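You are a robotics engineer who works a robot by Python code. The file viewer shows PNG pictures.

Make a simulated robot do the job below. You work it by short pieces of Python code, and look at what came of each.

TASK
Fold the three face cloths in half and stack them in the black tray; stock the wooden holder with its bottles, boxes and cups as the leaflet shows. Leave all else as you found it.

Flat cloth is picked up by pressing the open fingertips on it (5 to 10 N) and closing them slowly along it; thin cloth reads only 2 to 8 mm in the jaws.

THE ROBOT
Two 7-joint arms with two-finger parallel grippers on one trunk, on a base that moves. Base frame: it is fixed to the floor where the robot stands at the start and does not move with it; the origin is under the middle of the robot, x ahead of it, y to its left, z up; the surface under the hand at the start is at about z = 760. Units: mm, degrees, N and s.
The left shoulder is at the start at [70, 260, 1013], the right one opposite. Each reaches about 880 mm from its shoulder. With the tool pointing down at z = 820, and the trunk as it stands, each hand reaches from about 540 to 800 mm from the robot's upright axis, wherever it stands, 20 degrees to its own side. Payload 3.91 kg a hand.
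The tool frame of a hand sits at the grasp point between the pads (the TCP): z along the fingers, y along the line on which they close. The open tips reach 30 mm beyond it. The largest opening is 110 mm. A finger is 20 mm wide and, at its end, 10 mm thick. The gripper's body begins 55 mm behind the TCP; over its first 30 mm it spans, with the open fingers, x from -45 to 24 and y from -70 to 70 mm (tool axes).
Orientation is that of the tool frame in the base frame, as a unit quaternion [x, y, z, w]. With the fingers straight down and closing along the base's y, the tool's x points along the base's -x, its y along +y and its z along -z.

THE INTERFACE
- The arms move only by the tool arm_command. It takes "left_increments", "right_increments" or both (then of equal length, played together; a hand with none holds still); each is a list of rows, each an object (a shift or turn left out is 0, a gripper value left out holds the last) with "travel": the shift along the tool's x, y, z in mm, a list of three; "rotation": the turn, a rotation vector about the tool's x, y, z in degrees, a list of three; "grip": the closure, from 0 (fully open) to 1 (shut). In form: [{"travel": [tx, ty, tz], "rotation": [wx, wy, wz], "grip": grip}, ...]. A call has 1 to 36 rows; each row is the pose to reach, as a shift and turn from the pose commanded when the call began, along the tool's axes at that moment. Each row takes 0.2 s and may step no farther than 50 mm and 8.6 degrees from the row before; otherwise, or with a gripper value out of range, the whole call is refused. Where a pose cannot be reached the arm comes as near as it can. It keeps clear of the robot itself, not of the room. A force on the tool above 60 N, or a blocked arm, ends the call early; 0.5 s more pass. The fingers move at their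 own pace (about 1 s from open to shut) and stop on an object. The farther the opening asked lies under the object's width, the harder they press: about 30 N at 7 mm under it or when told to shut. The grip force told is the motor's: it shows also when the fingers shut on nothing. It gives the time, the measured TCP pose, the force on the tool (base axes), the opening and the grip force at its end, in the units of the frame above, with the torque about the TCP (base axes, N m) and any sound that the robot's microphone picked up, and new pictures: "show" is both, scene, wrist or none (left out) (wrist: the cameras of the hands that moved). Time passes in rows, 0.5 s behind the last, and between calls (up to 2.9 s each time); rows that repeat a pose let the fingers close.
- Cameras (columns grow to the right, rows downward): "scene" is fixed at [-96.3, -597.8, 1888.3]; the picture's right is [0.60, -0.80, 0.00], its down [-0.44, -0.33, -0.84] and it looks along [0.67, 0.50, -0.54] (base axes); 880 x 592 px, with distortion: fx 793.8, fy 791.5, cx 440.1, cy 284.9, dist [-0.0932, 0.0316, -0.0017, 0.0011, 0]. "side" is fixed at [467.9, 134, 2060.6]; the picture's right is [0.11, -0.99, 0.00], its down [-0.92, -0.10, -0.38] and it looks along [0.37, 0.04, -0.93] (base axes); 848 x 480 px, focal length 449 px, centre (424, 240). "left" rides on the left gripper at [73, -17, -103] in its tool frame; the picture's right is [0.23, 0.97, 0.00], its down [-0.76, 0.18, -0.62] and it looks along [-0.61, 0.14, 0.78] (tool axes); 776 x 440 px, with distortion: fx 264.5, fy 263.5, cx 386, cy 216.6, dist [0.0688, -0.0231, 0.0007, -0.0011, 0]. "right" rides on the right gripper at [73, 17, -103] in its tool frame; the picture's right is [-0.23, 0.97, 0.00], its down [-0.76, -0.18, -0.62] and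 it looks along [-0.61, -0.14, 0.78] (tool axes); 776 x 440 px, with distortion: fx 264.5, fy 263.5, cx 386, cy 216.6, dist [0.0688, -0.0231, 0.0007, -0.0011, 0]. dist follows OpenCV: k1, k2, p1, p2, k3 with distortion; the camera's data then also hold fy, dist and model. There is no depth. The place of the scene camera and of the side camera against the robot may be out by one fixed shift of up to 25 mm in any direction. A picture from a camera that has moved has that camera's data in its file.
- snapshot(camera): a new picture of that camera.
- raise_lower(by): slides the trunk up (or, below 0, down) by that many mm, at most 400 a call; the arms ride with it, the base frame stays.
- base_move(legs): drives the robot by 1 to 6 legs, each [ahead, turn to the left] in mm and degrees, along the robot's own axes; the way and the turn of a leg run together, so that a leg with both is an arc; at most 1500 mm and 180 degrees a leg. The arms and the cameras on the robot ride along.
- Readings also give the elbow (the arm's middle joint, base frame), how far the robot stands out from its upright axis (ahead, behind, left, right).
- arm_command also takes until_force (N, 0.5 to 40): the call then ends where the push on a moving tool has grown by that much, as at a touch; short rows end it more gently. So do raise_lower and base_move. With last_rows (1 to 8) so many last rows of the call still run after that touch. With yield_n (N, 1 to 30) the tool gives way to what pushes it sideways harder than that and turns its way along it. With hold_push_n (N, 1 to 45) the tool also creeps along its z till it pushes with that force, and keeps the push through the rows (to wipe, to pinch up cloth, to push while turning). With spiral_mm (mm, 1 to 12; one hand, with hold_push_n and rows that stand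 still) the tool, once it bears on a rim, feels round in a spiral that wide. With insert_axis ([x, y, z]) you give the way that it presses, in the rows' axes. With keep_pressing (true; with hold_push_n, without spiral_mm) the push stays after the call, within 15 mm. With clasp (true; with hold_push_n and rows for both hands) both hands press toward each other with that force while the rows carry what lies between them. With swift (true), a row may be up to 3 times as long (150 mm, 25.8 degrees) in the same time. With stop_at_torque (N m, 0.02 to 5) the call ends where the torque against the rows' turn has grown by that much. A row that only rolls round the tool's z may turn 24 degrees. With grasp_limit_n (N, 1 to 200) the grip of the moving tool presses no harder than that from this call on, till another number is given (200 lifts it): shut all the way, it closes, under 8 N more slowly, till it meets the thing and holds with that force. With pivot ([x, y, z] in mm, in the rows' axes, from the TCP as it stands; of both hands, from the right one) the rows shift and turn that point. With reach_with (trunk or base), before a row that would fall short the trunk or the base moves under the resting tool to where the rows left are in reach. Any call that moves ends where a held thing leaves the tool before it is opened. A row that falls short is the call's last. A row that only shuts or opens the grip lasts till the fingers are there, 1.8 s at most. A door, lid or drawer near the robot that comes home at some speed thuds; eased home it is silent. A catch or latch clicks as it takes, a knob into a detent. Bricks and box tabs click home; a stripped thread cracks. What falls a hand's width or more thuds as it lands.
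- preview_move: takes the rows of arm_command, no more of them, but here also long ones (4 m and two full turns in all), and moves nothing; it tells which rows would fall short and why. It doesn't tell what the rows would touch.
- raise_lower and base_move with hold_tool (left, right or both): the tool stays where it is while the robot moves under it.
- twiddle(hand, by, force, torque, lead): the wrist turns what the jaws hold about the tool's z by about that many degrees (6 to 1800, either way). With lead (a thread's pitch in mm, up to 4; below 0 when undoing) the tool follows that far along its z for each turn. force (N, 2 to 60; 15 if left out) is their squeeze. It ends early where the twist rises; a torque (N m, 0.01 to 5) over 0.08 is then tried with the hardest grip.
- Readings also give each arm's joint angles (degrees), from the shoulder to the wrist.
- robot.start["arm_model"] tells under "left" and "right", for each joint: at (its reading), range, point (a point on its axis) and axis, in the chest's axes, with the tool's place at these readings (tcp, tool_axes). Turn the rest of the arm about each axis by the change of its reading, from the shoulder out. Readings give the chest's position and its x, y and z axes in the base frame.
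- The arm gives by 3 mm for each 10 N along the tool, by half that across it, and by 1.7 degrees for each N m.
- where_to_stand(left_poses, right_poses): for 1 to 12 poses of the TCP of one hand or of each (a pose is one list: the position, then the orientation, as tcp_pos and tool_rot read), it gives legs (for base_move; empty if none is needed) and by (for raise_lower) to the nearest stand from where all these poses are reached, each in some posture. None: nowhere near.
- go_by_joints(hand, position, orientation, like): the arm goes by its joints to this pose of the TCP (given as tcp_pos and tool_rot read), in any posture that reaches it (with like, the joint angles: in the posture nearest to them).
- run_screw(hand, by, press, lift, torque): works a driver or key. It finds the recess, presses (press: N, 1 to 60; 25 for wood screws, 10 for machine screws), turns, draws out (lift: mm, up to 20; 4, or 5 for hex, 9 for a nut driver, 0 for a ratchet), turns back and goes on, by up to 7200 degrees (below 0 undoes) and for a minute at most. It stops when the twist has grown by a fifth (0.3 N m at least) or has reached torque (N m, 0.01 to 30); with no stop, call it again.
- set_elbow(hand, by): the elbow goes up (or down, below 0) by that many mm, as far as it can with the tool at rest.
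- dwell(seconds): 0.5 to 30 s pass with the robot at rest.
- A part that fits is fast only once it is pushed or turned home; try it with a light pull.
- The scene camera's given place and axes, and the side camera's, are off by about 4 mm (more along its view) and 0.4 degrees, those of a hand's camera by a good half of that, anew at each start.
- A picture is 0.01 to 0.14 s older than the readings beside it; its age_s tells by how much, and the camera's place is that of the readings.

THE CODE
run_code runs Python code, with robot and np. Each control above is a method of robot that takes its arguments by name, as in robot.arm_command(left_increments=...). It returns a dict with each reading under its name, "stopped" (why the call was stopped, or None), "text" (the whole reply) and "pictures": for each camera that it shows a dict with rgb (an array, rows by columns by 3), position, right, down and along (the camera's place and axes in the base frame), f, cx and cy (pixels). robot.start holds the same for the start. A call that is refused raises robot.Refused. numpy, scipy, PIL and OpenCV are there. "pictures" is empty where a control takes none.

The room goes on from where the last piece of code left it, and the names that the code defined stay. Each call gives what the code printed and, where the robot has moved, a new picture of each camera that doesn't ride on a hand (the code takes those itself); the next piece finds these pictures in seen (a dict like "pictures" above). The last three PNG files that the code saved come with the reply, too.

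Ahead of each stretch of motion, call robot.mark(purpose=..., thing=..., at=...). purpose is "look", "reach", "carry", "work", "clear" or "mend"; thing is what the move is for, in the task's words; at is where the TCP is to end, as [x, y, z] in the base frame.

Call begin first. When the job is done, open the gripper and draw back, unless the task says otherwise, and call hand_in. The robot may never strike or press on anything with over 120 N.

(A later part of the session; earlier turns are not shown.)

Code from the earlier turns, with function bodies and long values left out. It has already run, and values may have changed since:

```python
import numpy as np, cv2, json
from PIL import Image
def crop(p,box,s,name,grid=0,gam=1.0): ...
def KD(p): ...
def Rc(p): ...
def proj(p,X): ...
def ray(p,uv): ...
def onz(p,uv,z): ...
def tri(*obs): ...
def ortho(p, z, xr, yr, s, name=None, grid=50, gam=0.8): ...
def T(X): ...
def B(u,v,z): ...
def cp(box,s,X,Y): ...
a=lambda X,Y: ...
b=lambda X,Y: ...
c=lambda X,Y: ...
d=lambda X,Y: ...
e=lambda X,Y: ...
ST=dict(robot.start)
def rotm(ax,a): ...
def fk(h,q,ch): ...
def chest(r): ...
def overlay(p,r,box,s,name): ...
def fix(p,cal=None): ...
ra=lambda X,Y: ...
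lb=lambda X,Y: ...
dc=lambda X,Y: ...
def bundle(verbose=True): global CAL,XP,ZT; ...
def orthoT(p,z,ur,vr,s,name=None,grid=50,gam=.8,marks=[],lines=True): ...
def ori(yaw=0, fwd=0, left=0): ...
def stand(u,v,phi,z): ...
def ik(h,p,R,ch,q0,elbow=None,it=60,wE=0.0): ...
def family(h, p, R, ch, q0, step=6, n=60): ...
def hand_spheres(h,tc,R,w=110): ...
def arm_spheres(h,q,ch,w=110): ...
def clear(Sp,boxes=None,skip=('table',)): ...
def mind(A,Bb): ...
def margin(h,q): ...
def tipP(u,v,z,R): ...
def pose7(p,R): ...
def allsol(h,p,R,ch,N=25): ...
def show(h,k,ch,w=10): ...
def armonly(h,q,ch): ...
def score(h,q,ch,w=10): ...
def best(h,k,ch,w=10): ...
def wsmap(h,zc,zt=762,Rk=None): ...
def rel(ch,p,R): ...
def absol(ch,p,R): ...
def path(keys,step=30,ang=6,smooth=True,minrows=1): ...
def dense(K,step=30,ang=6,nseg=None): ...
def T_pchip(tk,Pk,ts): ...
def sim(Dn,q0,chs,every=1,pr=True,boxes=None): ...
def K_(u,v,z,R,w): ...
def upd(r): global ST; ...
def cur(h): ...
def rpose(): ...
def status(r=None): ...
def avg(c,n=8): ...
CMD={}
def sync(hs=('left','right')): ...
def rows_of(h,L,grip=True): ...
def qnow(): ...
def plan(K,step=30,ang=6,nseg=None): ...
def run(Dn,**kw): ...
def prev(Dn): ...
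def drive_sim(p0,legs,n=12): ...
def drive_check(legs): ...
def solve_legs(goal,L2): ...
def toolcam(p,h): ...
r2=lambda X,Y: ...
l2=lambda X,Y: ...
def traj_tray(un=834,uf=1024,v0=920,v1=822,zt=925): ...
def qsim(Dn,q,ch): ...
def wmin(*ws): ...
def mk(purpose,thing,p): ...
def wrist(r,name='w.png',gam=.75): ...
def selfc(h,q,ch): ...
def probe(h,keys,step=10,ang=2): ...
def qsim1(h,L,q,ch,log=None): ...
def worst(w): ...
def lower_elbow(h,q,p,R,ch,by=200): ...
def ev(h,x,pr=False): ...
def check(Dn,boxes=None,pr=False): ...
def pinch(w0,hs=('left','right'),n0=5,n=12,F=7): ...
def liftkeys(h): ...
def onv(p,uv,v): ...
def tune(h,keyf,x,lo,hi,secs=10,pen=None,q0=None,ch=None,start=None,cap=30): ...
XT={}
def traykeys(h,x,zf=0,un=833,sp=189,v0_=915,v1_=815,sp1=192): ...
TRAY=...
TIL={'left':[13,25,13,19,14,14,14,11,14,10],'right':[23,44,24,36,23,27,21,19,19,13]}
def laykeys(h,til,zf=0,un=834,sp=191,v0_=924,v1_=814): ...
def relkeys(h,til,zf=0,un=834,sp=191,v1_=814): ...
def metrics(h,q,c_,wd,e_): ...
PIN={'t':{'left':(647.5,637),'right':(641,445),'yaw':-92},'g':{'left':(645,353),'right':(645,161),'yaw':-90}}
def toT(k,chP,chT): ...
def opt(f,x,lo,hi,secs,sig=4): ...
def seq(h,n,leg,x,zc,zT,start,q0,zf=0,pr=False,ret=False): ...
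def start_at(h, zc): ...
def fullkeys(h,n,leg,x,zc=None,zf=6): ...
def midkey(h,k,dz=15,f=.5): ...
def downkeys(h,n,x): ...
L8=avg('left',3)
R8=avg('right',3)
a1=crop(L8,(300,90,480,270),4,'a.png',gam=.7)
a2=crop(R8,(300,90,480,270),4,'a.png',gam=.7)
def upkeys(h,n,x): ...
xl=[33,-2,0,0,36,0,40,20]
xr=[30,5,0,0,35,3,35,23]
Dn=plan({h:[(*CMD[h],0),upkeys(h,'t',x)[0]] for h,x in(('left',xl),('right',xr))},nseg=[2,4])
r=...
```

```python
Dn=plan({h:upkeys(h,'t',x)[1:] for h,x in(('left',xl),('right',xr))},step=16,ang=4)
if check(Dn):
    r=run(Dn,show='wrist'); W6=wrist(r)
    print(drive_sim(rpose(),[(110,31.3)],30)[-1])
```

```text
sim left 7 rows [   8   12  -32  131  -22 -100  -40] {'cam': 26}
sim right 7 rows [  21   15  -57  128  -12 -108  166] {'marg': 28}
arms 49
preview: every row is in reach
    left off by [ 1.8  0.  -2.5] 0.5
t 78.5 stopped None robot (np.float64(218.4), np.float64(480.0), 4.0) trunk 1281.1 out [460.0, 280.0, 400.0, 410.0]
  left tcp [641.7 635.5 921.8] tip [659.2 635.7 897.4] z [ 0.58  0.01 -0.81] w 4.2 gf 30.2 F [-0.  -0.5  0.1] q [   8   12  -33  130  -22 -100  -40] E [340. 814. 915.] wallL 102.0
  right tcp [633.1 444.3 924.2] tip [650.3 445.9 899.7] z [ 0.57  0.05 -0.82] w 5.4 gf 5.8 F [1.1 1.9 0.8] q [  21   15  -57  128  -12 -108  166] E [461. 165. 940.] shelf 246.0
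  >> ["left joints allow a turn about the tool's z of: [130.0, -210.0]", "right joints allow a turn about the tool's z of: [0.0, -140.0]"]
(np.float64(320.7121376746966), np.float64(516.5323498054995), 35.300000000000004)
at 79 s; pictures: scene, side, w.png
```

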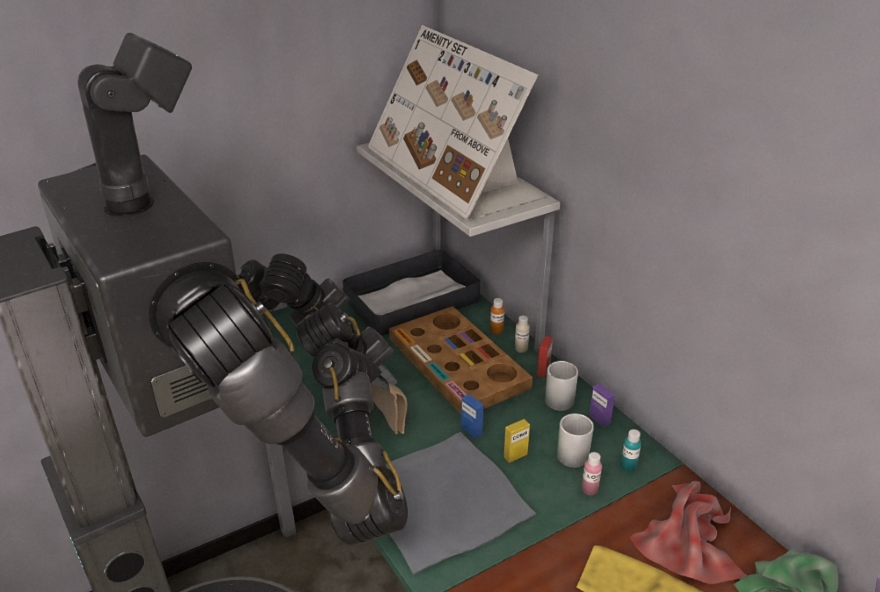

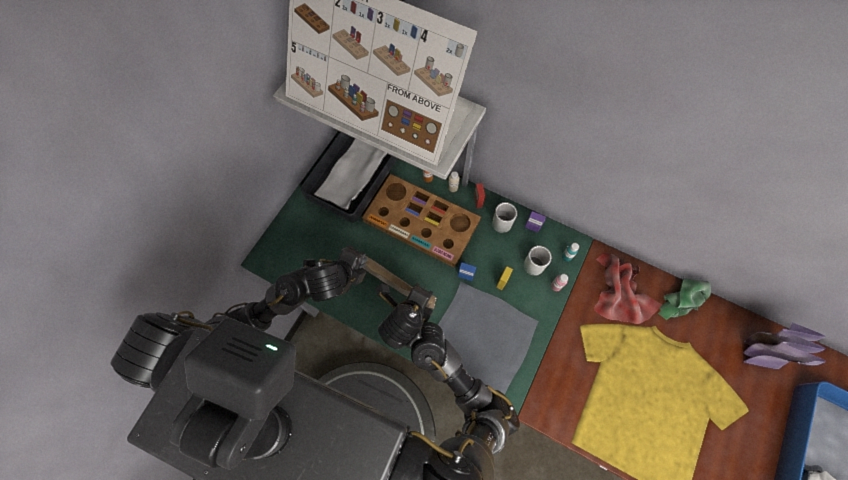

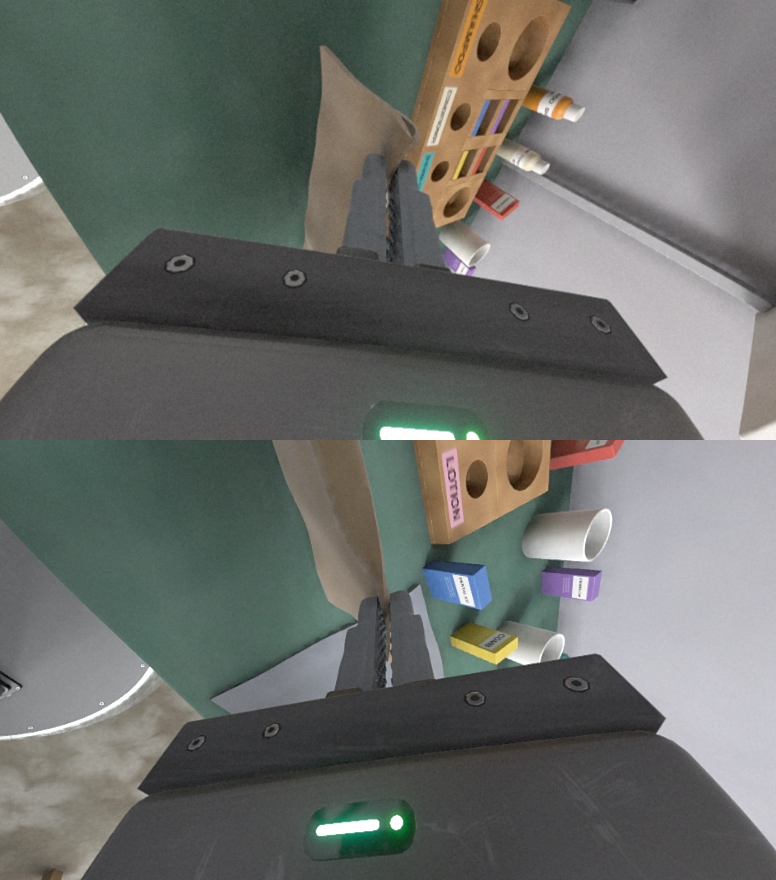

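```python
WT6={h:avg(h,4) for h in('left','right')}
lg=[[110,31.3]]; drive_check(lg)
mk('carry','tan face cloth',tipP(1025,814,787,ori(0,20,13)))
r=upd(robot.base_move(legs=lg)); sync(); status()
```

```text
end [320.7 516.5  35.3] {'lwallL': 49.0, 'lthings': 116.0, 'rtable': 114.0, 'rthings': 55.0}
t 83.3 stopped None robot (np.float64(320.5), np.float64(520.5), 35.8) trunk 1281.1 out [460.0, 280.0, 400.0, 410.0]
  left tcp [602.2 869.1 922. ] tip [617.3 878.3 897.8] z [ 0.5   0.31 -0.81] w 4.2 gf 30.3 F [ 0.2 -0.3  0.1] q [   8   12  -33  130  -22 -100  -39] E [252. 868. 915.] wallL 45.0
  right tcp [694.5 700.8 924.8] tip [708.4 711.1 900.2] z [ 0.46  0.34 -0.82] w 5.4 gf 5.3 F [-0.3  2.3  1.1] q [  21   15  -57  128  -12 -108  166] E [691. 373. 940.] shelf 180.0
at 83 s; pictures: scene, side
```

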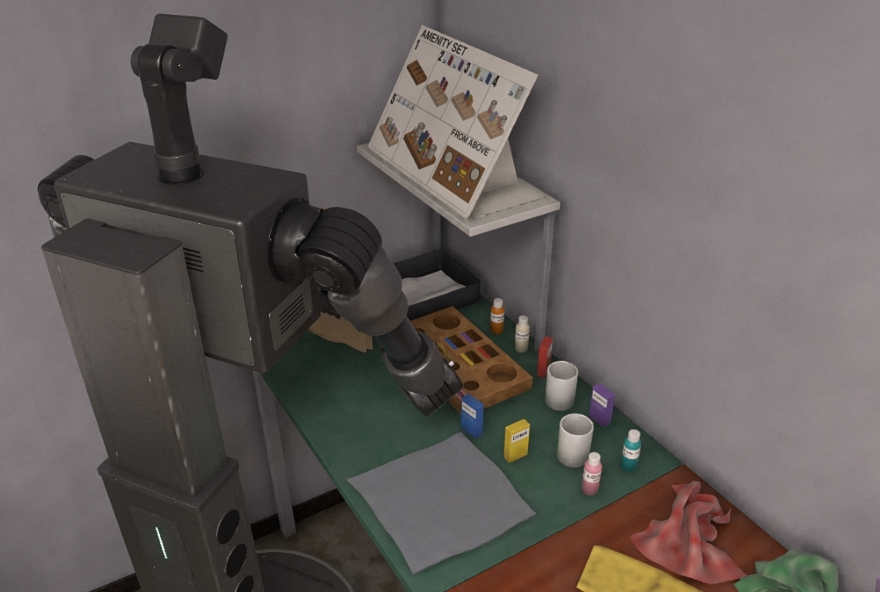

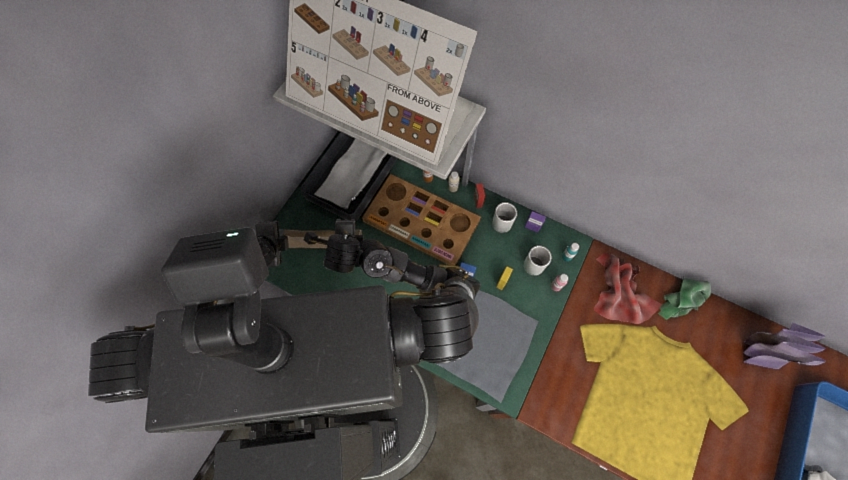

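```python
def spaced(Dn,sp):
    n=len(Dn['left']); t0=[CMD[h][0]+30*CMD[h][1][:,2] for h in('left','right')]; s0=np.linalg.norm(t0[1]-t0[0]); o={'left':[],'right':[]}
    for i,(l,r_) in enumerate(zip(Dn['left'],Dn['right'])):
        tl=l[0]+30*l[1][:,2]; tr=r_[0]+30*r_[1][:,2]; d_=tr-tl; L_=np.linalg.norm(d_); s=s0+(sp-s0)*min(1,(i+1)/3); e_=d_/L_*(s-L_)/2
        o['left'].append((l[0]-e_,l[1],l[2])); o['right'].append((r_[0]+e_,r_[1],r_[2]))
    return o
def inkeys(h,x,zf,un=836,sp=187):
    L=h=='left'
    return [K_(670+(0 if L else sp),860,935 if L else 928,ori(0,x[0],x[1]),0)]+traykeys(h,x[2:].tolist()+[0,0],zf,un=un,sp=sp)[:3]
XI={'left':np.r_[40,20,XT['left'][:6]],'right':np.r_[35,25,XT['right'][:6]]}
def goin(zf,sp,secs=8):
    XI['left']=tune('left',lambda x:inkeys('left',x,zf,sp=sp),XI['left'],[25,0,15,0,5,0,5,10],[44,28,42,28,30,28,20,26],secs=secs,cap=22,pen=lambda x:.1*(x[4]+x[6]))
    XI['right']=tune('right',lambda x:inkeys('right',x,zf,sp=sp),XI['right'],[20,10,15,15,15,15,15,30],[42,42,40,48,34,52,28,48],secs=secs,cap=25,pen=lambda x:.1*(x[4]+x[6]))
    return spaced(plan({h:inkeys(h,XI[h],zf,sp=sp) for h in('left','right')},step=22,ang=5.5),sp)
Dn=goin(7,187); ok=check(Dn,TRAY)
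```

```text
left [44.  8. 30. 21. 16. 28. 11. 25.] {'shelf': 20, 'leaf': 36, 'wallL': 24, 'cam': 20, 'body': 32} [ 45.  -8. -42.  68. -14. -99.  17.]
right [30. 20. 27. 48. 21. 52. 23. 45.] {'shelf': 25, 'marg': 35} [ 49.   5. -27.  51. -29. -36.  92.]
sim left 27 rows [ 45  -8 -42  68 -13 -99  16] {'shelf': 20, 'leaf': 36, 'wallL': 24, 'cam': 22, 'body': 30}
sim right 27 rows [ 49   4 -27  51 -29 -37  92] {'shelf': 24, 'marg': 34}
arms 20
preview: every row is in reach
at 85 s; pictures: scene, side
```

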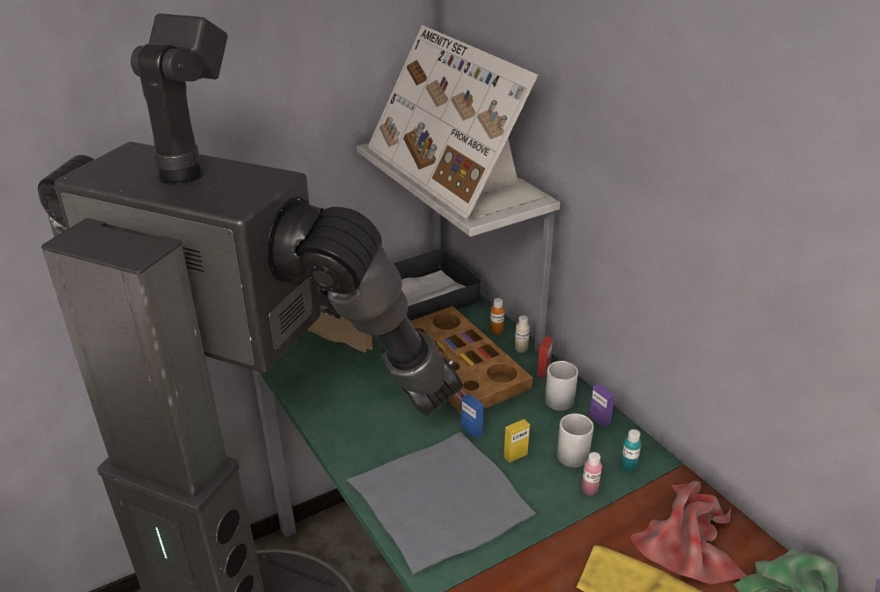

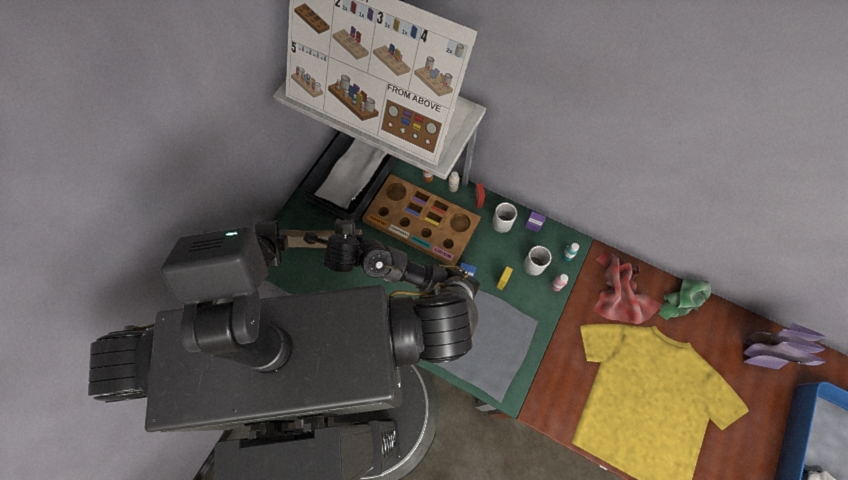

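```python
def part(Dn,a,b=None): return {h:L[a:b] for h,L in Dn.items()}
def runin(Dn):
    iM=int(np.argmin([abs(T(x[0]+30*x[1][:,2])[0]-862) for x in Dn['right']]))+1
    for h in Dn:
        for i in range(iM):
            p,R,w=Dn[h][i]; Dn[h][i]=(p+[0,0,(12 if h=='right' else 5)*np.sin(np.pi*(i+1)/iM)],R,w)
    D1_=part(Dn,0,iM)
    if not check(D1_,TRAY): return None
    r=run(D1_)
    D2_=part(Dn,iM)
    if not check(D2_,TRAY): return None
    return run(D2_,show='wrist')
r=runin(Dn)
if r: W7=wrist(r,gam=.6)
```

```text
sim left 14 rows [  7   2 -27 128  -6 -91  -1] {'marg': 39, 'cam': 20, 'body': 30}
sim right 14 rows [ 36   1 -37  92 -22 -87  96] {'marg': 32}
arms 50
preview: every row is in reach
t 87.8 stopped None robot (np.float64(320.6), np.float64(520.4), 35.9) trunk 1281.1 out [660.0, 280.0, 330.0, 330.0]
  left tcp [659.5 858.1 957. ] tip [679.4 863.  935.1] z [ 0.66  0.17 -0.73] w 4.1 gf 29.8 F [ 3.4  0.1 -1. ] q [  7   2 -27 128  -6 -90  -1] E [285. 812. 909.] wallL 82.0
  right tcp [850.1 855.2 951.6] tip [864.6 867.2 928.2] z [ 0.48  0.4  -0.78] w 5.4 gf 4.8 F [-3.   1.7  1.6] q [ 36   1 -37  92 -22 -87  94] E [716. 497. 988.] shelf 43.0
  >> ["left joints allow a turn about the tool's z of: [170.0, -180.0]", "right joints allow a turn about the tool's z of: [170.0, -360.0]"]
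sim left 13 rows [ 45  -8 -42  68 -13 -99  16] {'shelf': 20, 'leaf': 36, 'wallL': 23, 'cam': 24}
sim right 13 rows [ 48   4 -25  51 -28 -38  90] {'shelf': 24}
arms 21
preview: every row is in reach
t 91.2 stopped None robot (np.float64(320.6), np.float64(520.4), 35.8) trunk 1281.2 out [820.0, 280.0, 320.0, 350.0]
  left tcp [831.2 903.1 921. ] tip [836.5 915.5 894.2] z [ 0.18  0.42 -0.89] w 4.1 gf 30.4 F [ 0.1 -0.1 -0.1] q [ 45  -8 -42  68 -13 -99  16] E [ 496.  872. 1035.] shelf 22.0
  right tcp [1013.3  895.   914.2] tip [1024.   915.6  895.2] z [ 0.36  0.69 -0.63] w 5.4 gf 5.0 F [0.  2.9 0.6] q [ 48   4 -26  51 -28 -37  91] E [ 780.  510. 1050.] shelf 27.0
  >> ["left joints allow a turn about the tool's z of: [310.0, -190.0]", "right joints allow a turn about the tool's z of: [110.0, -360.0]"]
at 91 s; pictures: scene, side, w.png
```

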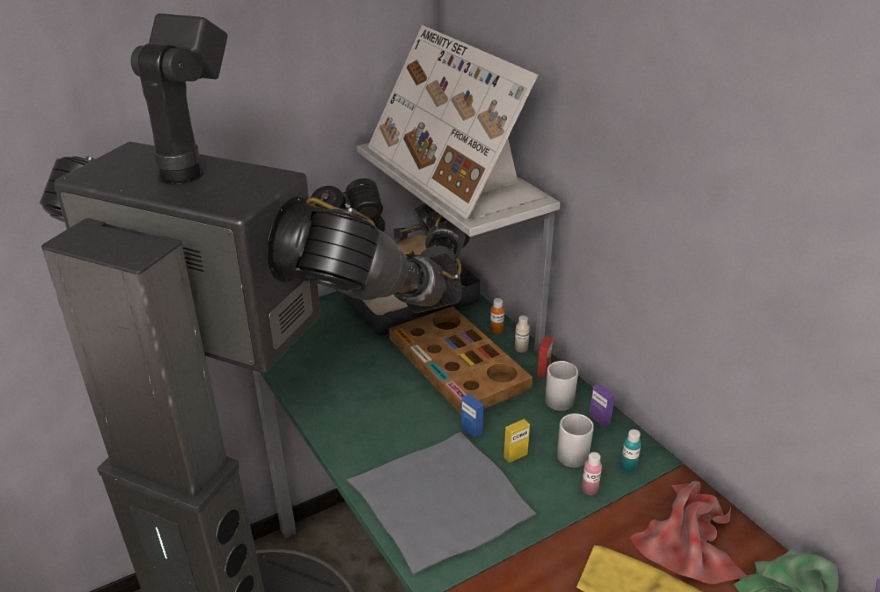

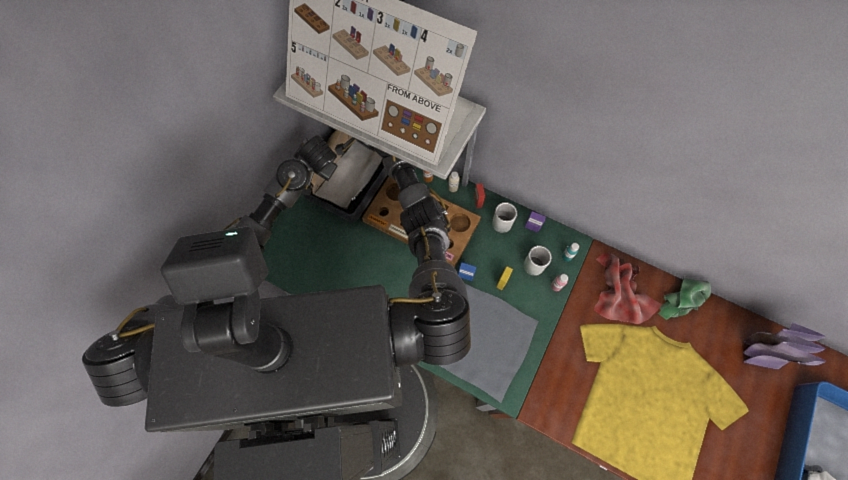

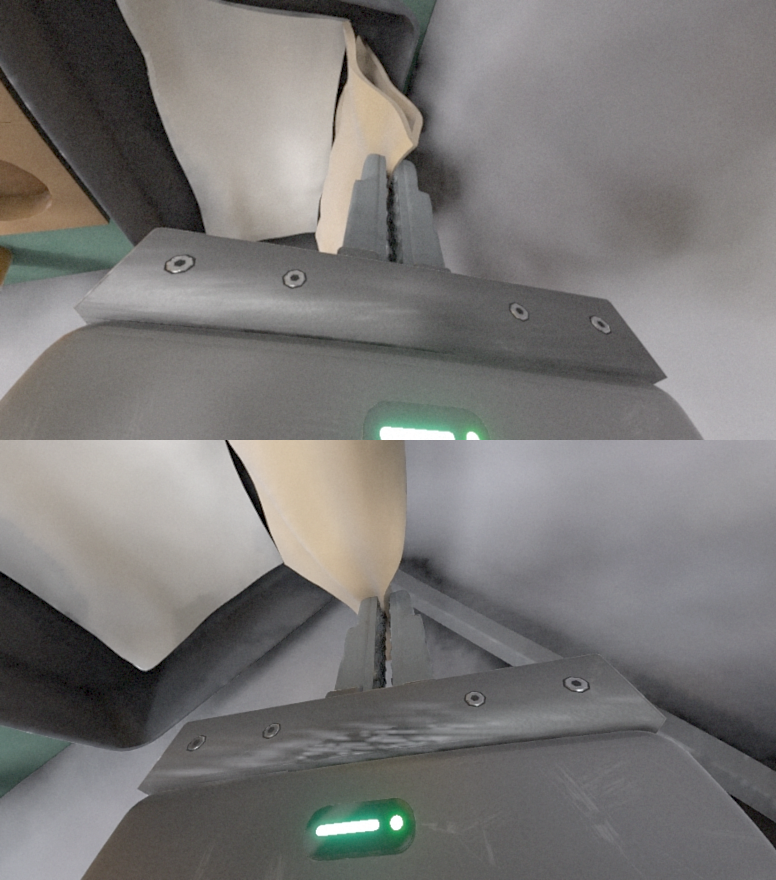

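```python
def dolay(zf,un,sp,v0_,v1_):
    TIL['right']=tune('right',lambda x:laykeys('right',x,zf,un,sp,v0_,v1_),TIL['right'],[15]*8+[10,8],[28,46,27,40,25,32,22,22,20,14],secs=8,cap=20,pen=lambda x:.02*np.sum(x))
    Dn=plan({h:laykeys(h,TIL[h],zf,un,sp,v0_,v1_) for h in('left','right')},step=14,ang=3.5)
    if check(Dn,TRAY): return run(Dn,show='wrist')
TIL['right']=np.array([25,40,26,30,25,20,20,17,20,13.])
r=dolay(7,837,188,915,812)
if r: W8=wrist(r,gam=.6)
```

```text
right [26. 36. 27. 23. 25. 15. 18. 15. 19. 12.] {'shelf': 20, 'leaf': 41} [ 52.   3. -30.  35. -30. -57.  86.]
sim left 16 rows [ 36 -14 -40  60 -11 -82  17] {'shelf': 26, 'wallL': 38, 'marg': 37, 'cam': 35, 'body': 14, 'rimN': 30.0, 'rimR': 18.0}
sim right 16 rows [ 52   3 -30  35 -30 -57  87] {'shelf': 20, 'rimF': 38.0, 'rimR': 16.0}
arms 6
preview: every row is in reach
t 95.4 stopped None robot (np.float64(320.6), np.float64(520.4), 35.9) trunk 1281.3 out [760.0, 280.0, 330.0, 330.0]
  left tcp [829.8 807.4 815. ] tip [837.  812.5 786.3] z [ 0.24  0.17 -0.96] w 4.1 gf 29.9 F [0.5 0.7 0.6] q [ 36 -14 -40  60 -11 -82  17] E [ 477.  814. 1000.] wallL 98.0
  right tcp [1016.   806.4  814.2] tip [1025.7  812.6  786.5] z [ 0.32  0.21 -0.92] w 5.6 gf 5.0 F [-0.   1.4  1.2] q [ 52   2 -29  36 -28 -58  85] E [ 783.  528. 1068.] shelf 23.0
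  >> ["left joints allow a turn about the tool's z of: [310.0, 0.0]", "right joints allow a turn about the tool's z of: [280.0, -360.0]"]
at 96 s; pictures: scene, side, w.png
```

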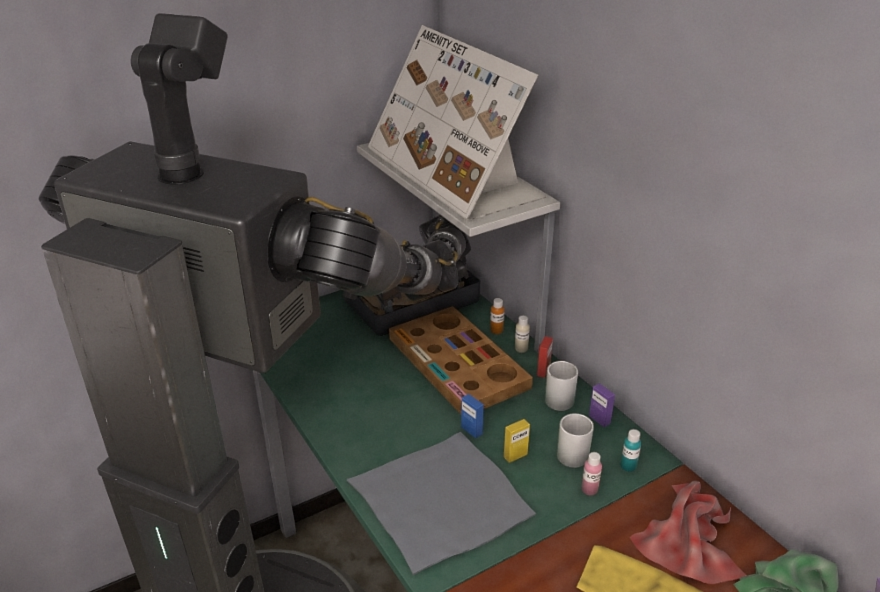

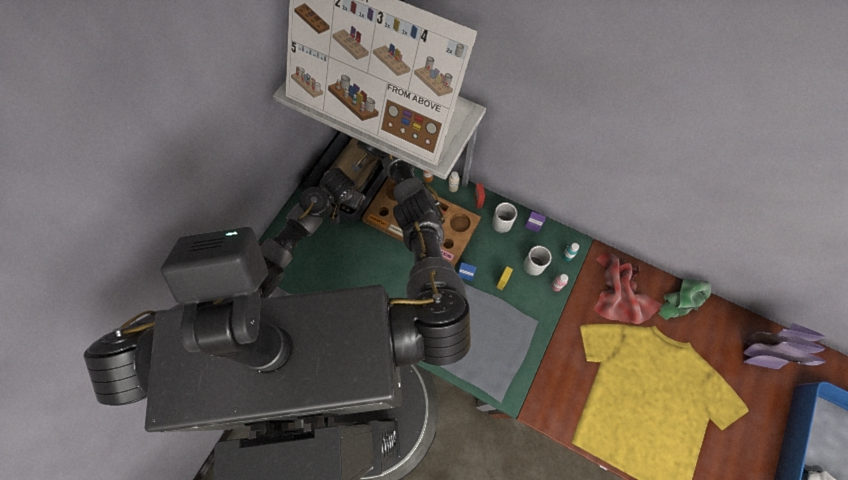

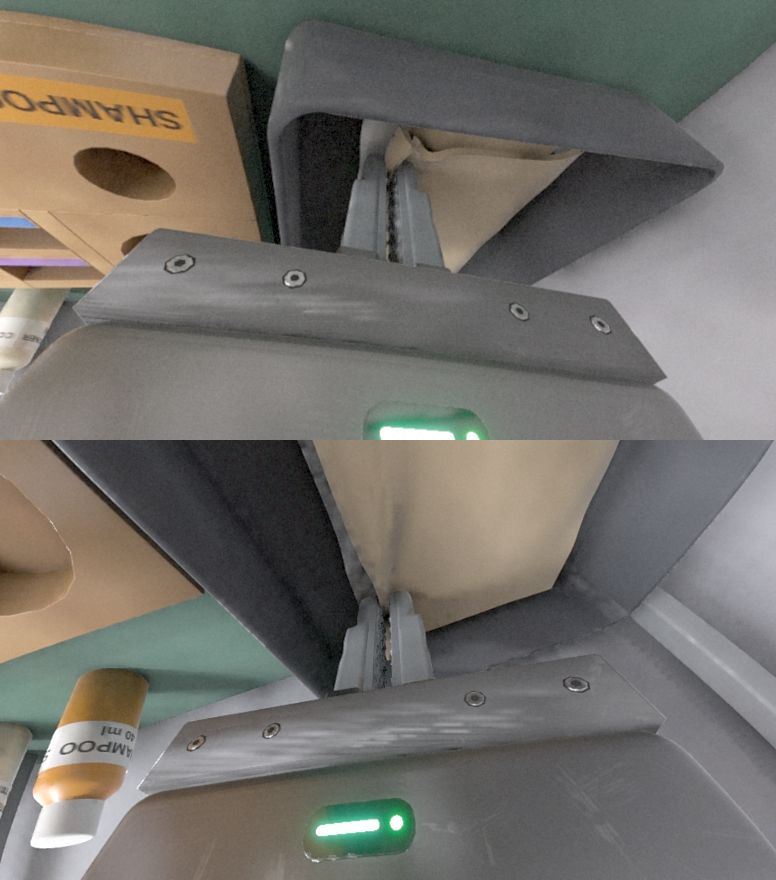

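```python
L9=avg('left',6); R9=avg('right',4)
crop(L9,(340,90,620,290),4.5,'a.png',gam=.7)
A=[orthoT(p,778,(760,1110),(740,1000),2.2,gam=.6) for p in(L9,R9)]
Image.fromarray(np.hstack(A)).save('b.png')
```

```text
at 96 s; pictures: a.png, b.png
```

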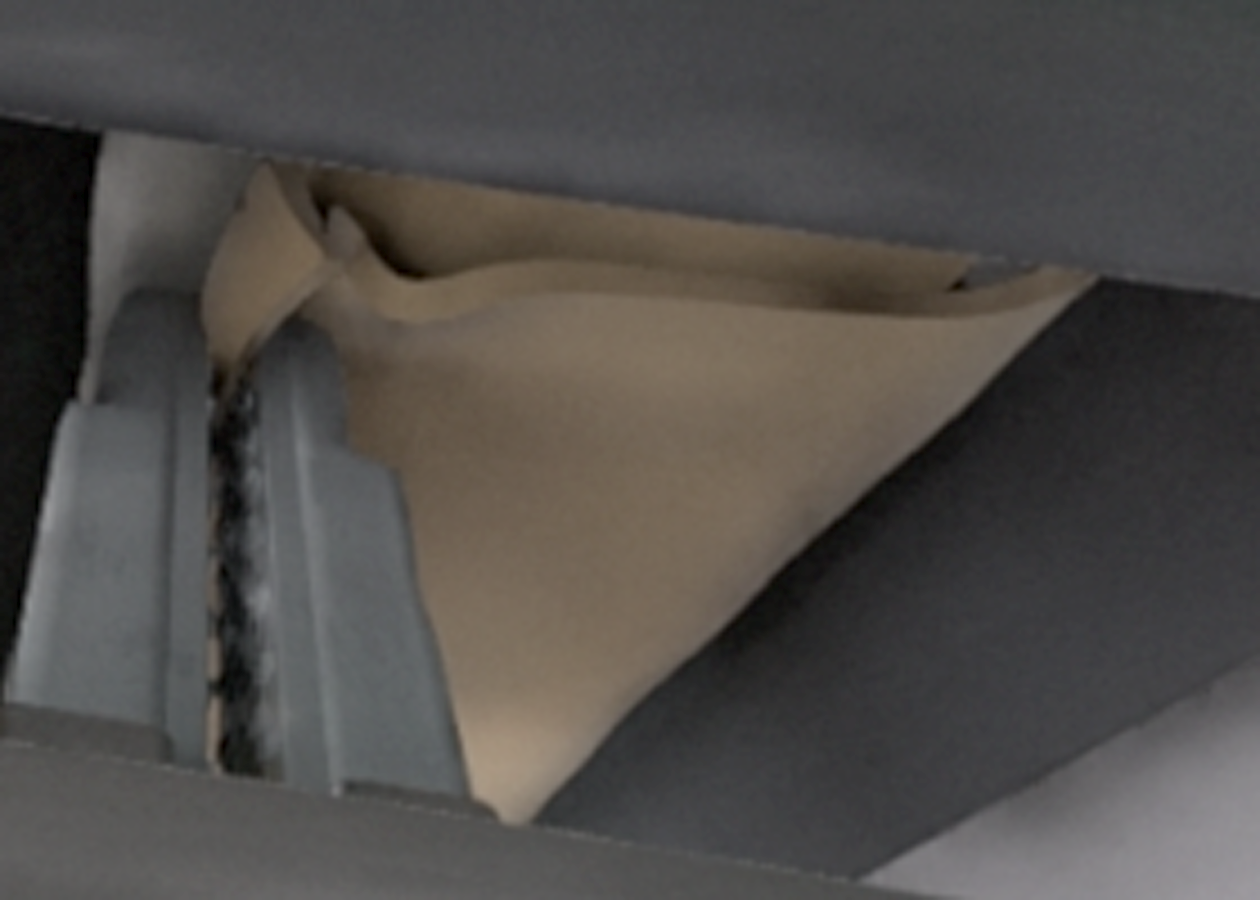

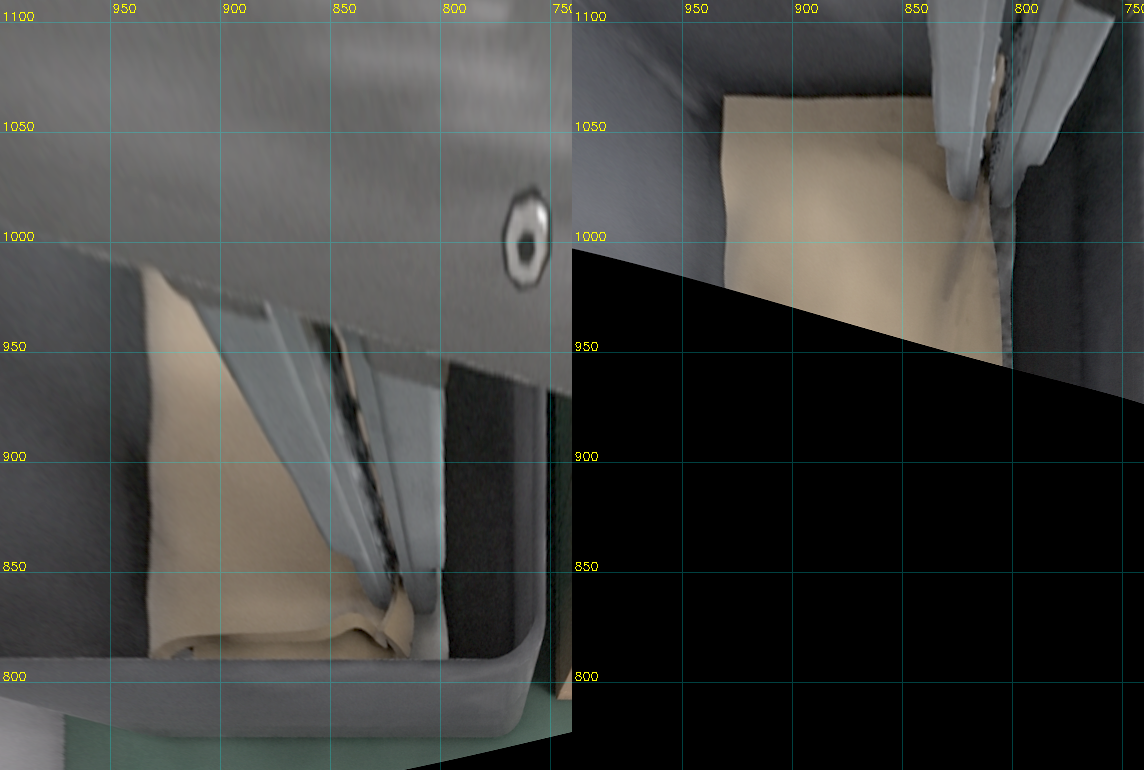

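```python
def relkeys(h,til,zf,un,sp,v1_,sw=7):
    L=h=='left'; u_=un if L else un+sp; t0=(14,10) if L else tuple(til[-2:]); t1=(16,10) if L else (t0[0]+6,t0[1]+2)
    return [K_(u_,v1_,779+zf,ori(0,*t0),0),K_(u_,v1_,780+zf,ori(0,*t0),22),K_(u_,v1_-1,781+zf,ori(0,*t0),22),K_(u_,v1_-sw,792+zf,ori(0,*t0),22),K_(u_-3,v1_-sw-4,812+zf,ori(0,*t1),22),K_(u_-15,v1_-2,845+zf*.7,ori(0,t1[0]+6,t1[1]+8),26)]
Dn=plan({h:relkeys(h,TIL[h],7,837,188,808) for h in('left','right')},nseg=[1,2,2,2,2,2])
if check(Dn,TRAY):
    mk('clear','tan face cloth',Dn['right'][-1][0])
    r=run(Dn,show='wrist'); W9=wrist(r,gam=.6)
```

```text
sim left 11 rows [ 35  -7 -53  80  -8 -91  25] {'marg': 35, 'body': 10, 'rimN': 30.0, 'rimR': 3.0, 'holder': 35.0}
sim right 11 rows [ 40  12 -34  71 -26 -64  94] {'shelf': 26, 'rimF': 37.0, 'rimR': 1.0}
arms 15
preview: every row is in reach
t 98.7 stopped None robot (np.float64(320.6), np.float64(520.4), 35.8) trunk 1280.4 out [750.0, 280.0, 320.0, 400.0]
  left tcp [811.4 797.9 876.6] tip [822.6 806.9 850.3] z [ 0.37  0.3  -0.88] w 26.2 gf 0.1 F [0. 0. 0.] q [ 36  -7 -50  79 -20 -91  35] E [457. 847. 990.] wallL 66.0
  right tcp [995.  795.7 873.8] tip [1010.1  806.4  850.2] z [ 0.5   0.36 -0.79] w 25.7 gf 0.0 F [0.1 1.9 1. ] q [ 41  12 -36  71 -27 -64  96] E [ 778.  448. 1014.] shelf 42.0
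  >> ["left joints allow a turn about the tool's z of: [190.0, -150.0]", "right joints allow a turn about the tool's z of: [140.0, -360.0]"]
at 99 s; pictures: scene, side, w.png
```

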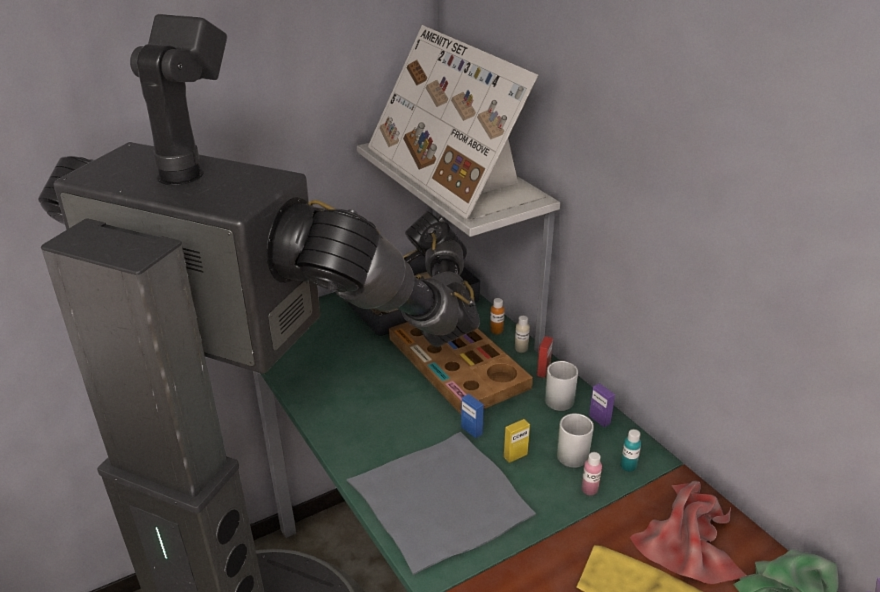

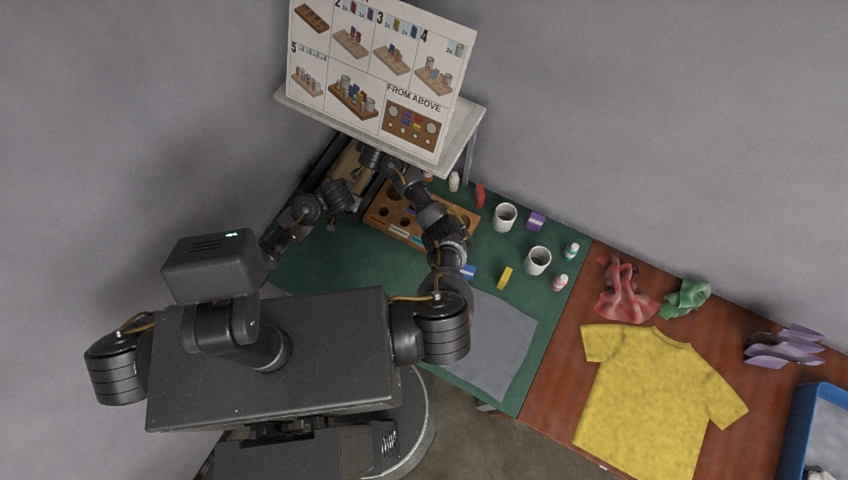

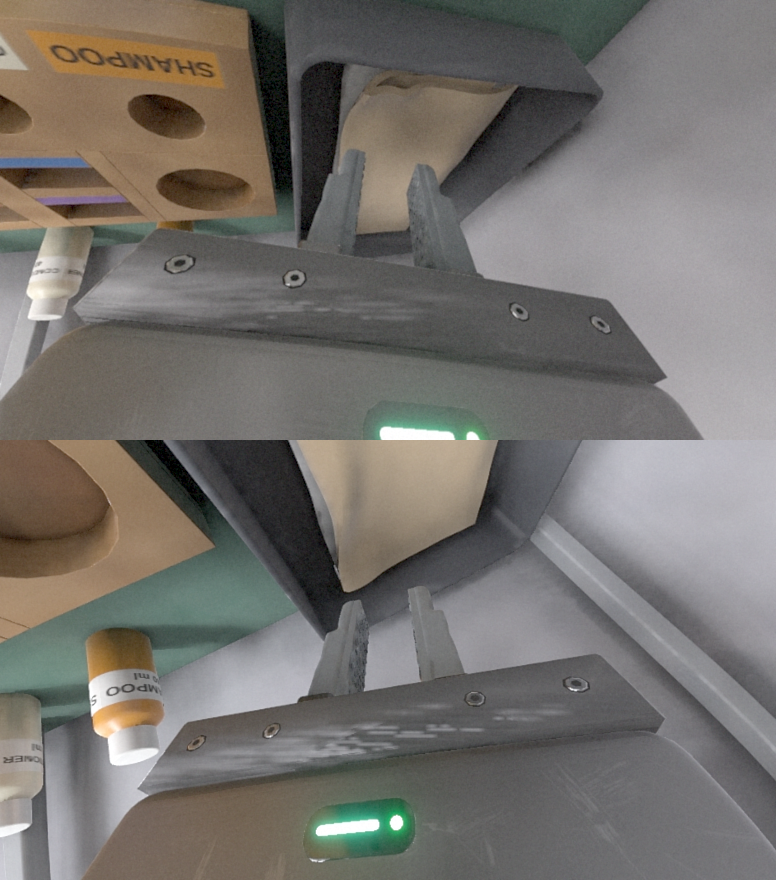

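```python
u0,v0,ph0=rpose()
xl=[28,-12,0,0,32,-10,44,8]; xr=[25,-8,0,0,32,-8,30,20]
for leg in((-130,-62),(-160,-62),(-160,-68),(-190,-64)):
    K={'left':fullkeys('left','g',leg,xl),'right':fullkeys('right','g',leg,xr)}
    Dn=plan(K,nseg=[8,3,2,2,2,2,8]); print(leg,np.round(drive_sim(rpose(),[leg],30)[-1])); check(Dn)
```

```text
(-130, -62) [197. 510. -26.]
sim left 27 rows [  0 -10 -14 130 -11 -88 -14] {'marg': 23, 'cam': -11, 'body': 2}
sim right 27 rows [ 37  -1 -33  90 -40 -92 108] {'body': 18}
arms 17
preview: left hand would fall short: row 9, 10, 11, 12, 13, 14, 15, 16, 17, 18, 19, 20, 21, 22 (row 9: the arm would meet the robot's body; short by 7.0 mm and 4.0 degrees; another posture of the arm reaches the last pose; with reach_with the robot looks for a place from which the rows are in reach)
(-160, -62) [169. 508. -26.]
sim left 27 rows [ -1 -13 -11 130 -16 -88 -13] {'marg': 31, 'cam': -8, 'body': 0}
sim right 27 rows [ 37  -1 -34  90 -38 -92 107] {'shelf': 34, 'body': 22}
arms 17
preview: left hand would fall short: row 17, 18, 19, 20, 21, 22, 23, 24, 25, 26, 27 (row 17: the arm would meet the robot's body; short by 26.0 mm and 7.0 degrees; another posture of the arm reaches the last pose; with reach_with the robot looks for a place from which the rows are in reach)
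(-160, -68) [170. 516. -32.]
sim left 27 rows [ -1 -11 -13 130 -12 -88 -14] {'wallL': 27, 'marg': 25, 'cam': -11, 'body': 6}
sim right 27 rows [ 37  -1 -34  90 -36 -92 105] {'body': 18}
arms 18
preview: left hand would fall short: row 9, 10, 11, 12, 13, 14, 15, 16, 17, 18, 19, 20, 21, 22, 27 (row 9: the arm would meet the robot's body; short by 5.0 mm and 3.0 degrees; another posture of the arm reaches the last pose; with reach_with the robot looks for a place from which the rows are in reach)
(-190, -64) [141. 508. -28.]
sim left 27 rows [ -1 -15  -9 130 -20 -88 -12] {'wallL': 22, 'marg': 35, 'cam': -7, 'body': -8}
sim right 27 rows [ 37  -1 -34  90 -36 -92 105] {'shelf': 28, 'body': 27}
arms 17
preview: left hand would fall short: row 17, 18, 19, 20, 21, 22, 23, 24, 25 (row 17: the arm would meet the robot's body; short by 9.0 mm and 2.0 degrees; another posture of the arm reaches the last pose; with reach_with the robot looks for a place from which the rows are in reach)
at 99 s; pictures: scene, side
```

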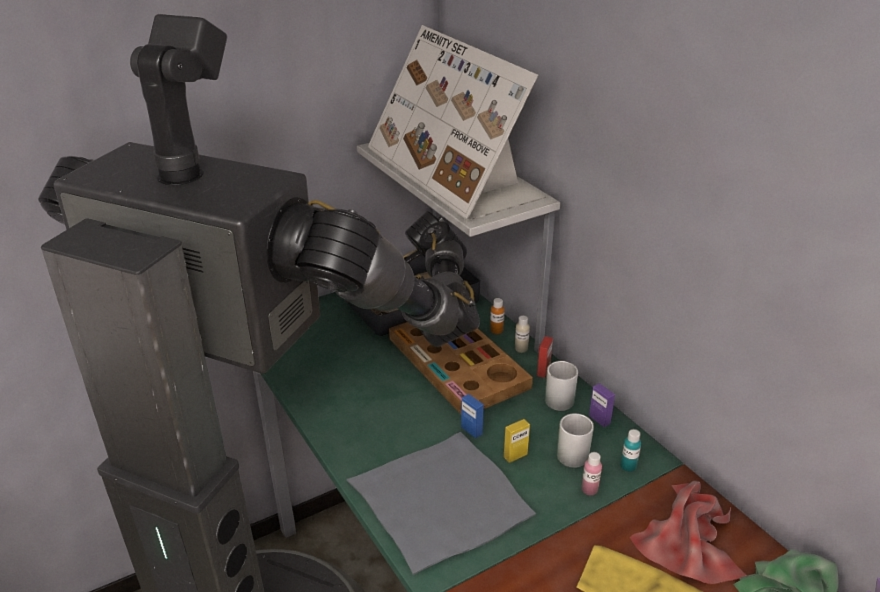

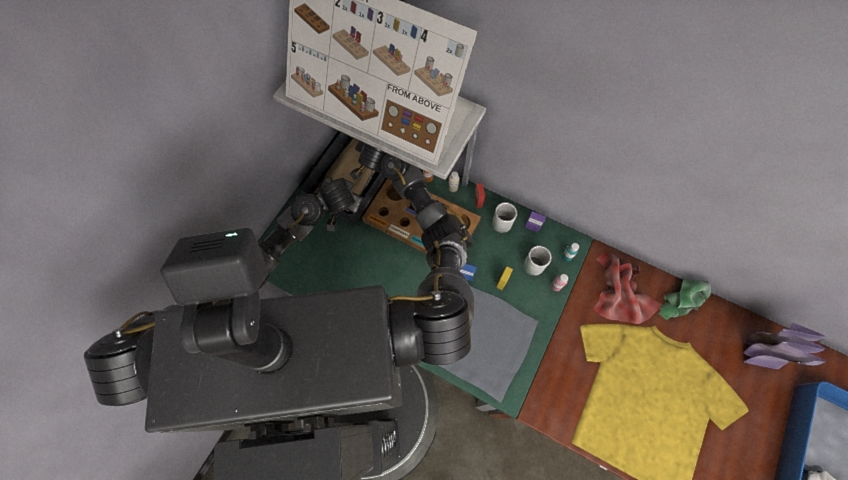

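```python
def fullkeys(h,n,legs,x,zc=None):
    zc=zc or ST['chest position'][2]
    sP=drive_sim((u0,v0,ph0),legs,30)[-1]; chP=stand(*sP,zc); chT=stand(u0,v0,ph0,ST['chest position'][2]); L=h=='left'
    pu,pv=PIN[n][h]; yw=PIN[n]['yaw']; du=0 if L else 189
    S3=[K_(pu-10,pv,845,ori(yw,x[0],x[1]),55),K_(pu,pv,795,ori(yw,x[0]*.35,x[1]*.35),55),K_(pu,pv,761,ori(yw),55),K_(pu,pv,805,ori(yw,x[4]*.4,x[5]*.4),0),K_(pu+5,pv,860,ori(yw,x[4]*.8,x[5]*.8),0),K_(pu+10,pv,900,ori(yw,x[4],x[5]),0)]
    return [toT(k,chP,chT) for k in S3]+[K_(670+du,860,935 if L else 925,ori(0,x[6],x[7]),0)]
XG={}
for legs in(((-160,-62),),((-120,0),(-100,-52)),((-130,8),(-100,-56)),((-160,10),(-80,-54)),((-190,0),(0,-52))):
    print(legs,np.round(drive_sim(rpose(),legs,30)[-1]))
    XG[legs,'left']=tune('left',lambda x:fullkeys('left','g',legs,x),[30,-4,0,0,34,-2,44,10],[15,-20,0,0,20,-15,35,0],[45,15,0,0,45,12,44,25],secs=5,cap=22)
```

```text
((-160, -62),) [169. 508. -26.]
left [ 35. -10.   0.   0.  38.  -9.  44.  14.] {'wallL': 2, 'marg': 32, 'cam': -7, 'body': 4} [ 10.  10. -33. 130. -22. -89.  23.]
((-120, 0), (-100, -52)) [128. 434. -16.]
left [27. -6.  0.  0. 38. -3. 39. 15.] {'wallL': 27, 'marg': 37, 'cam': -4, 'body': 6} [  9.   3. -27. 129. -26. -95.  19.]
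((-130, 8), (-100, -56)) [128. 411. -12.]
left [35. -8.  0.  0. 39. -9. 39. 14.] {'wallL': 11, 'marg': 40, 'cam': 1, 'body': 4} [  8.   1. -24. 129. -26. -95.  15.]
((-160, 10), (-80, -54)) [127. 391.  -8.]
left [36. -7.  0.  0. 40. -6. 44. 10.] {'wallL': 7, 'marg': 38, 'cam': 3, 'body': 3} [  1.  -7. -15. 130. -24. -88.   0.]
((-190, 0), (0, -52)) [166. 409. -16.]
left [ 28. -12.   0.   0.  39. -13.  35.  10.] {'wallL': 13, 'marg': 35, 'cam': 0, 'body': 3} [   7.   -5.  -20.  127.  -18. -100.    1.]
at 99 s; pictures: none, as the robot has not moved
```

```python
xr=[25,-5,0,0,34,-5,30,20]
for legs in(((-160,-62),),((-120,0),(-100,-52)),((-130,8),(-100,-56)),((-190,0),(0,-52))):
  for xl in(XG[legs,'left'],[30,-4,0,0,36,-2,44,8]):
    K={'left':fullkeys('left','g',legs,xl),'right':fullkeys('right','g',legs,xr)}
    Dn=plan(K,nseg=[8,3,3,3,3,3,8]); print(legs,np.round(xl)); check(Dn)
```

```text
((-160, -62),) [ 35. -10.   0.   0.  38.  -9.  44.  14.]
sim left 31 rows [ 10  10 -33 130 -21 -89  23] {'wallL': 1, 'marg': 32, 'cam': -6, 'body': 4}
sim right 31 rows [ 37  -2 -33  89 -41 -92 109] {'shelf': 30, 'body': 14}
arms 17
preview: left hand would fall short: row 19, 20, 21, 22, 23, 24, 25, 26, 27, 28, 29, 30, 31 (row 19: the arm would meet the robot's body; short by 18.0 mm and 5.0 degrees; another posture of the arm reaches the last pose; with reach_with the robot looks for a place from which the rows are in reach)
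((-160, -62),) [30 -4  0  0 36 -2 44  8]
sim left 31 rows [  0 -10 -14 130 -12 -88 -14] {'wallL': 38, 'marg': 10, 'cam': -12, 'body': 4}
sim right 31 rows [ 37  -2 -33  89 -41 -92 109] {'shelf': 30, 'body': 14}
arms 14
preview: left hand would fall short: row 6, 7, 8, 9, 10, 11, 12, 13, 14, 15, 16, 17, 18, 19, 20, 21, 22, 23, 24, 25, 26, 27, 31 (row 6: the arm would meet the robot's body; short by 7.0 mm and 2.0 degrees; another posture of the arm reaches the last pose; with reach_with the robot looks for a place from which the rows are in reach)
((-120, 0), (-100, -52)) [27. -6.  0.  0. 38. -3. 39. 15.]
sim left 31 rows [  9   3 -27 129 -26 -95  19] {'wallL': 26, 'marg': 37, 'cam': -4, 'body': 6}
sim right 31 rows [ 37  -1 -34  90 -36 -92 105] {'shelf': 38, 'body': 26}
arms 12
preview: left hand would fall short: row 21, 22, 23, 24, 25, 26, 27, 28, 29, 30, 31 (row 21: the arm would meet the robot's body; short by 15.0 mm and 3.0 degrees; another posture of the arm reaches the last pose; with reach_with the robot looks for a place from which the rows are in reach)
((-120, 0), (-100, -52)) [30 -4  0  0 36 -2 44  8]
sim left 31 rows [ -1 -14  -9 130 -19 -88 -12] {'marg': 33, 'cam': -8, 'body': -6}
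sim right 31 rows [ 37  -1 -34  90 -36 -92 105] {'shelf': 38, 'body': 26}
arms 11
preview: left hand would fall short: row 21, 22, 23, 24, 25, 26, 27, 28, 29, 30 (row 21: the arm would meet the robot's body; short by 14.0 mm and 2.0 degrees; another posture of the arm reaches the last pose; with reach_with the robot looks for a place from which the rows are in reach)
((-130, 8), (-100, -56)) [35. -8.  0.  0. 39. -9. 39. 14.]
sim left 31 rows [  8   0 -24 129 -26 -95  15] {'wallL': 10, 'cam': 1, 'body': 4}
sim right 31 rows [ 37  -1 -34  90 -35 -92 104] {'body': 27}
arms 11
preview: every row is in reach
((-130, 8), (-100, -56)) [30 -4  0  0 36 -2 44  8]
sim left 31 rows [ -1 -15  -9 130 -20 -88 -12] {'marg': 34, 'cam': -7, 'body': -9}
sim right 31 rows [ 37  -1 -34  90 -35 -92 104] {'body': 27}
arms 9
preview: left hand would fall short: row 22, 23, 24, 25, 26, 27, 28, 29, 30, 31 (row 22: the arm would meet the robot's body; short by 7.0 mm and 1.0 degrees; another posture of the arm reaches the last pose; with reach_with the robot looks for a place from which the rows are in reach)
((-190, 0), (0, -52)) [ 28. -12.   0.   0.  39. -13.  35.  10.]
sim left 31 rows [   7   -5  -20  127  -18 -100    1] {'wallL': 13, 'marg': 35, 'cam': 0, 'body': 4}
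sim right 31 rows [ 37  -1 -34  90 -35 -92 104] {'body': 16}
arms 15
preview: every row is in reach
((-190, 0), (0, -52)) [30 -4  0  0 36 -2 44  8]
sim left 31 rows [ -1 -11 -13 130 -12 -88 -14] {'marg': 21, 'cam': -15, 'body': 4}
sim right 31 rows [ 37  -1 -34  90 -35 -92 104] {'body': 16}
arms 11
preview: left hand would fall short: row 6, 7, 8, 9, 10, 11, 12, 13, 14, 15, 16, 17, 18, 19, 20, 21, 22, 23, 24, 25, 26, 27, 31 (row 6: the arm would meet the robot's body; short by 14.0 mm and 5.0 degrees; another posture of the arm reaches the last pose; with reach_with the robot looks for a place from which the rows are in reach)
at 99 s; pictures: scene, side
```

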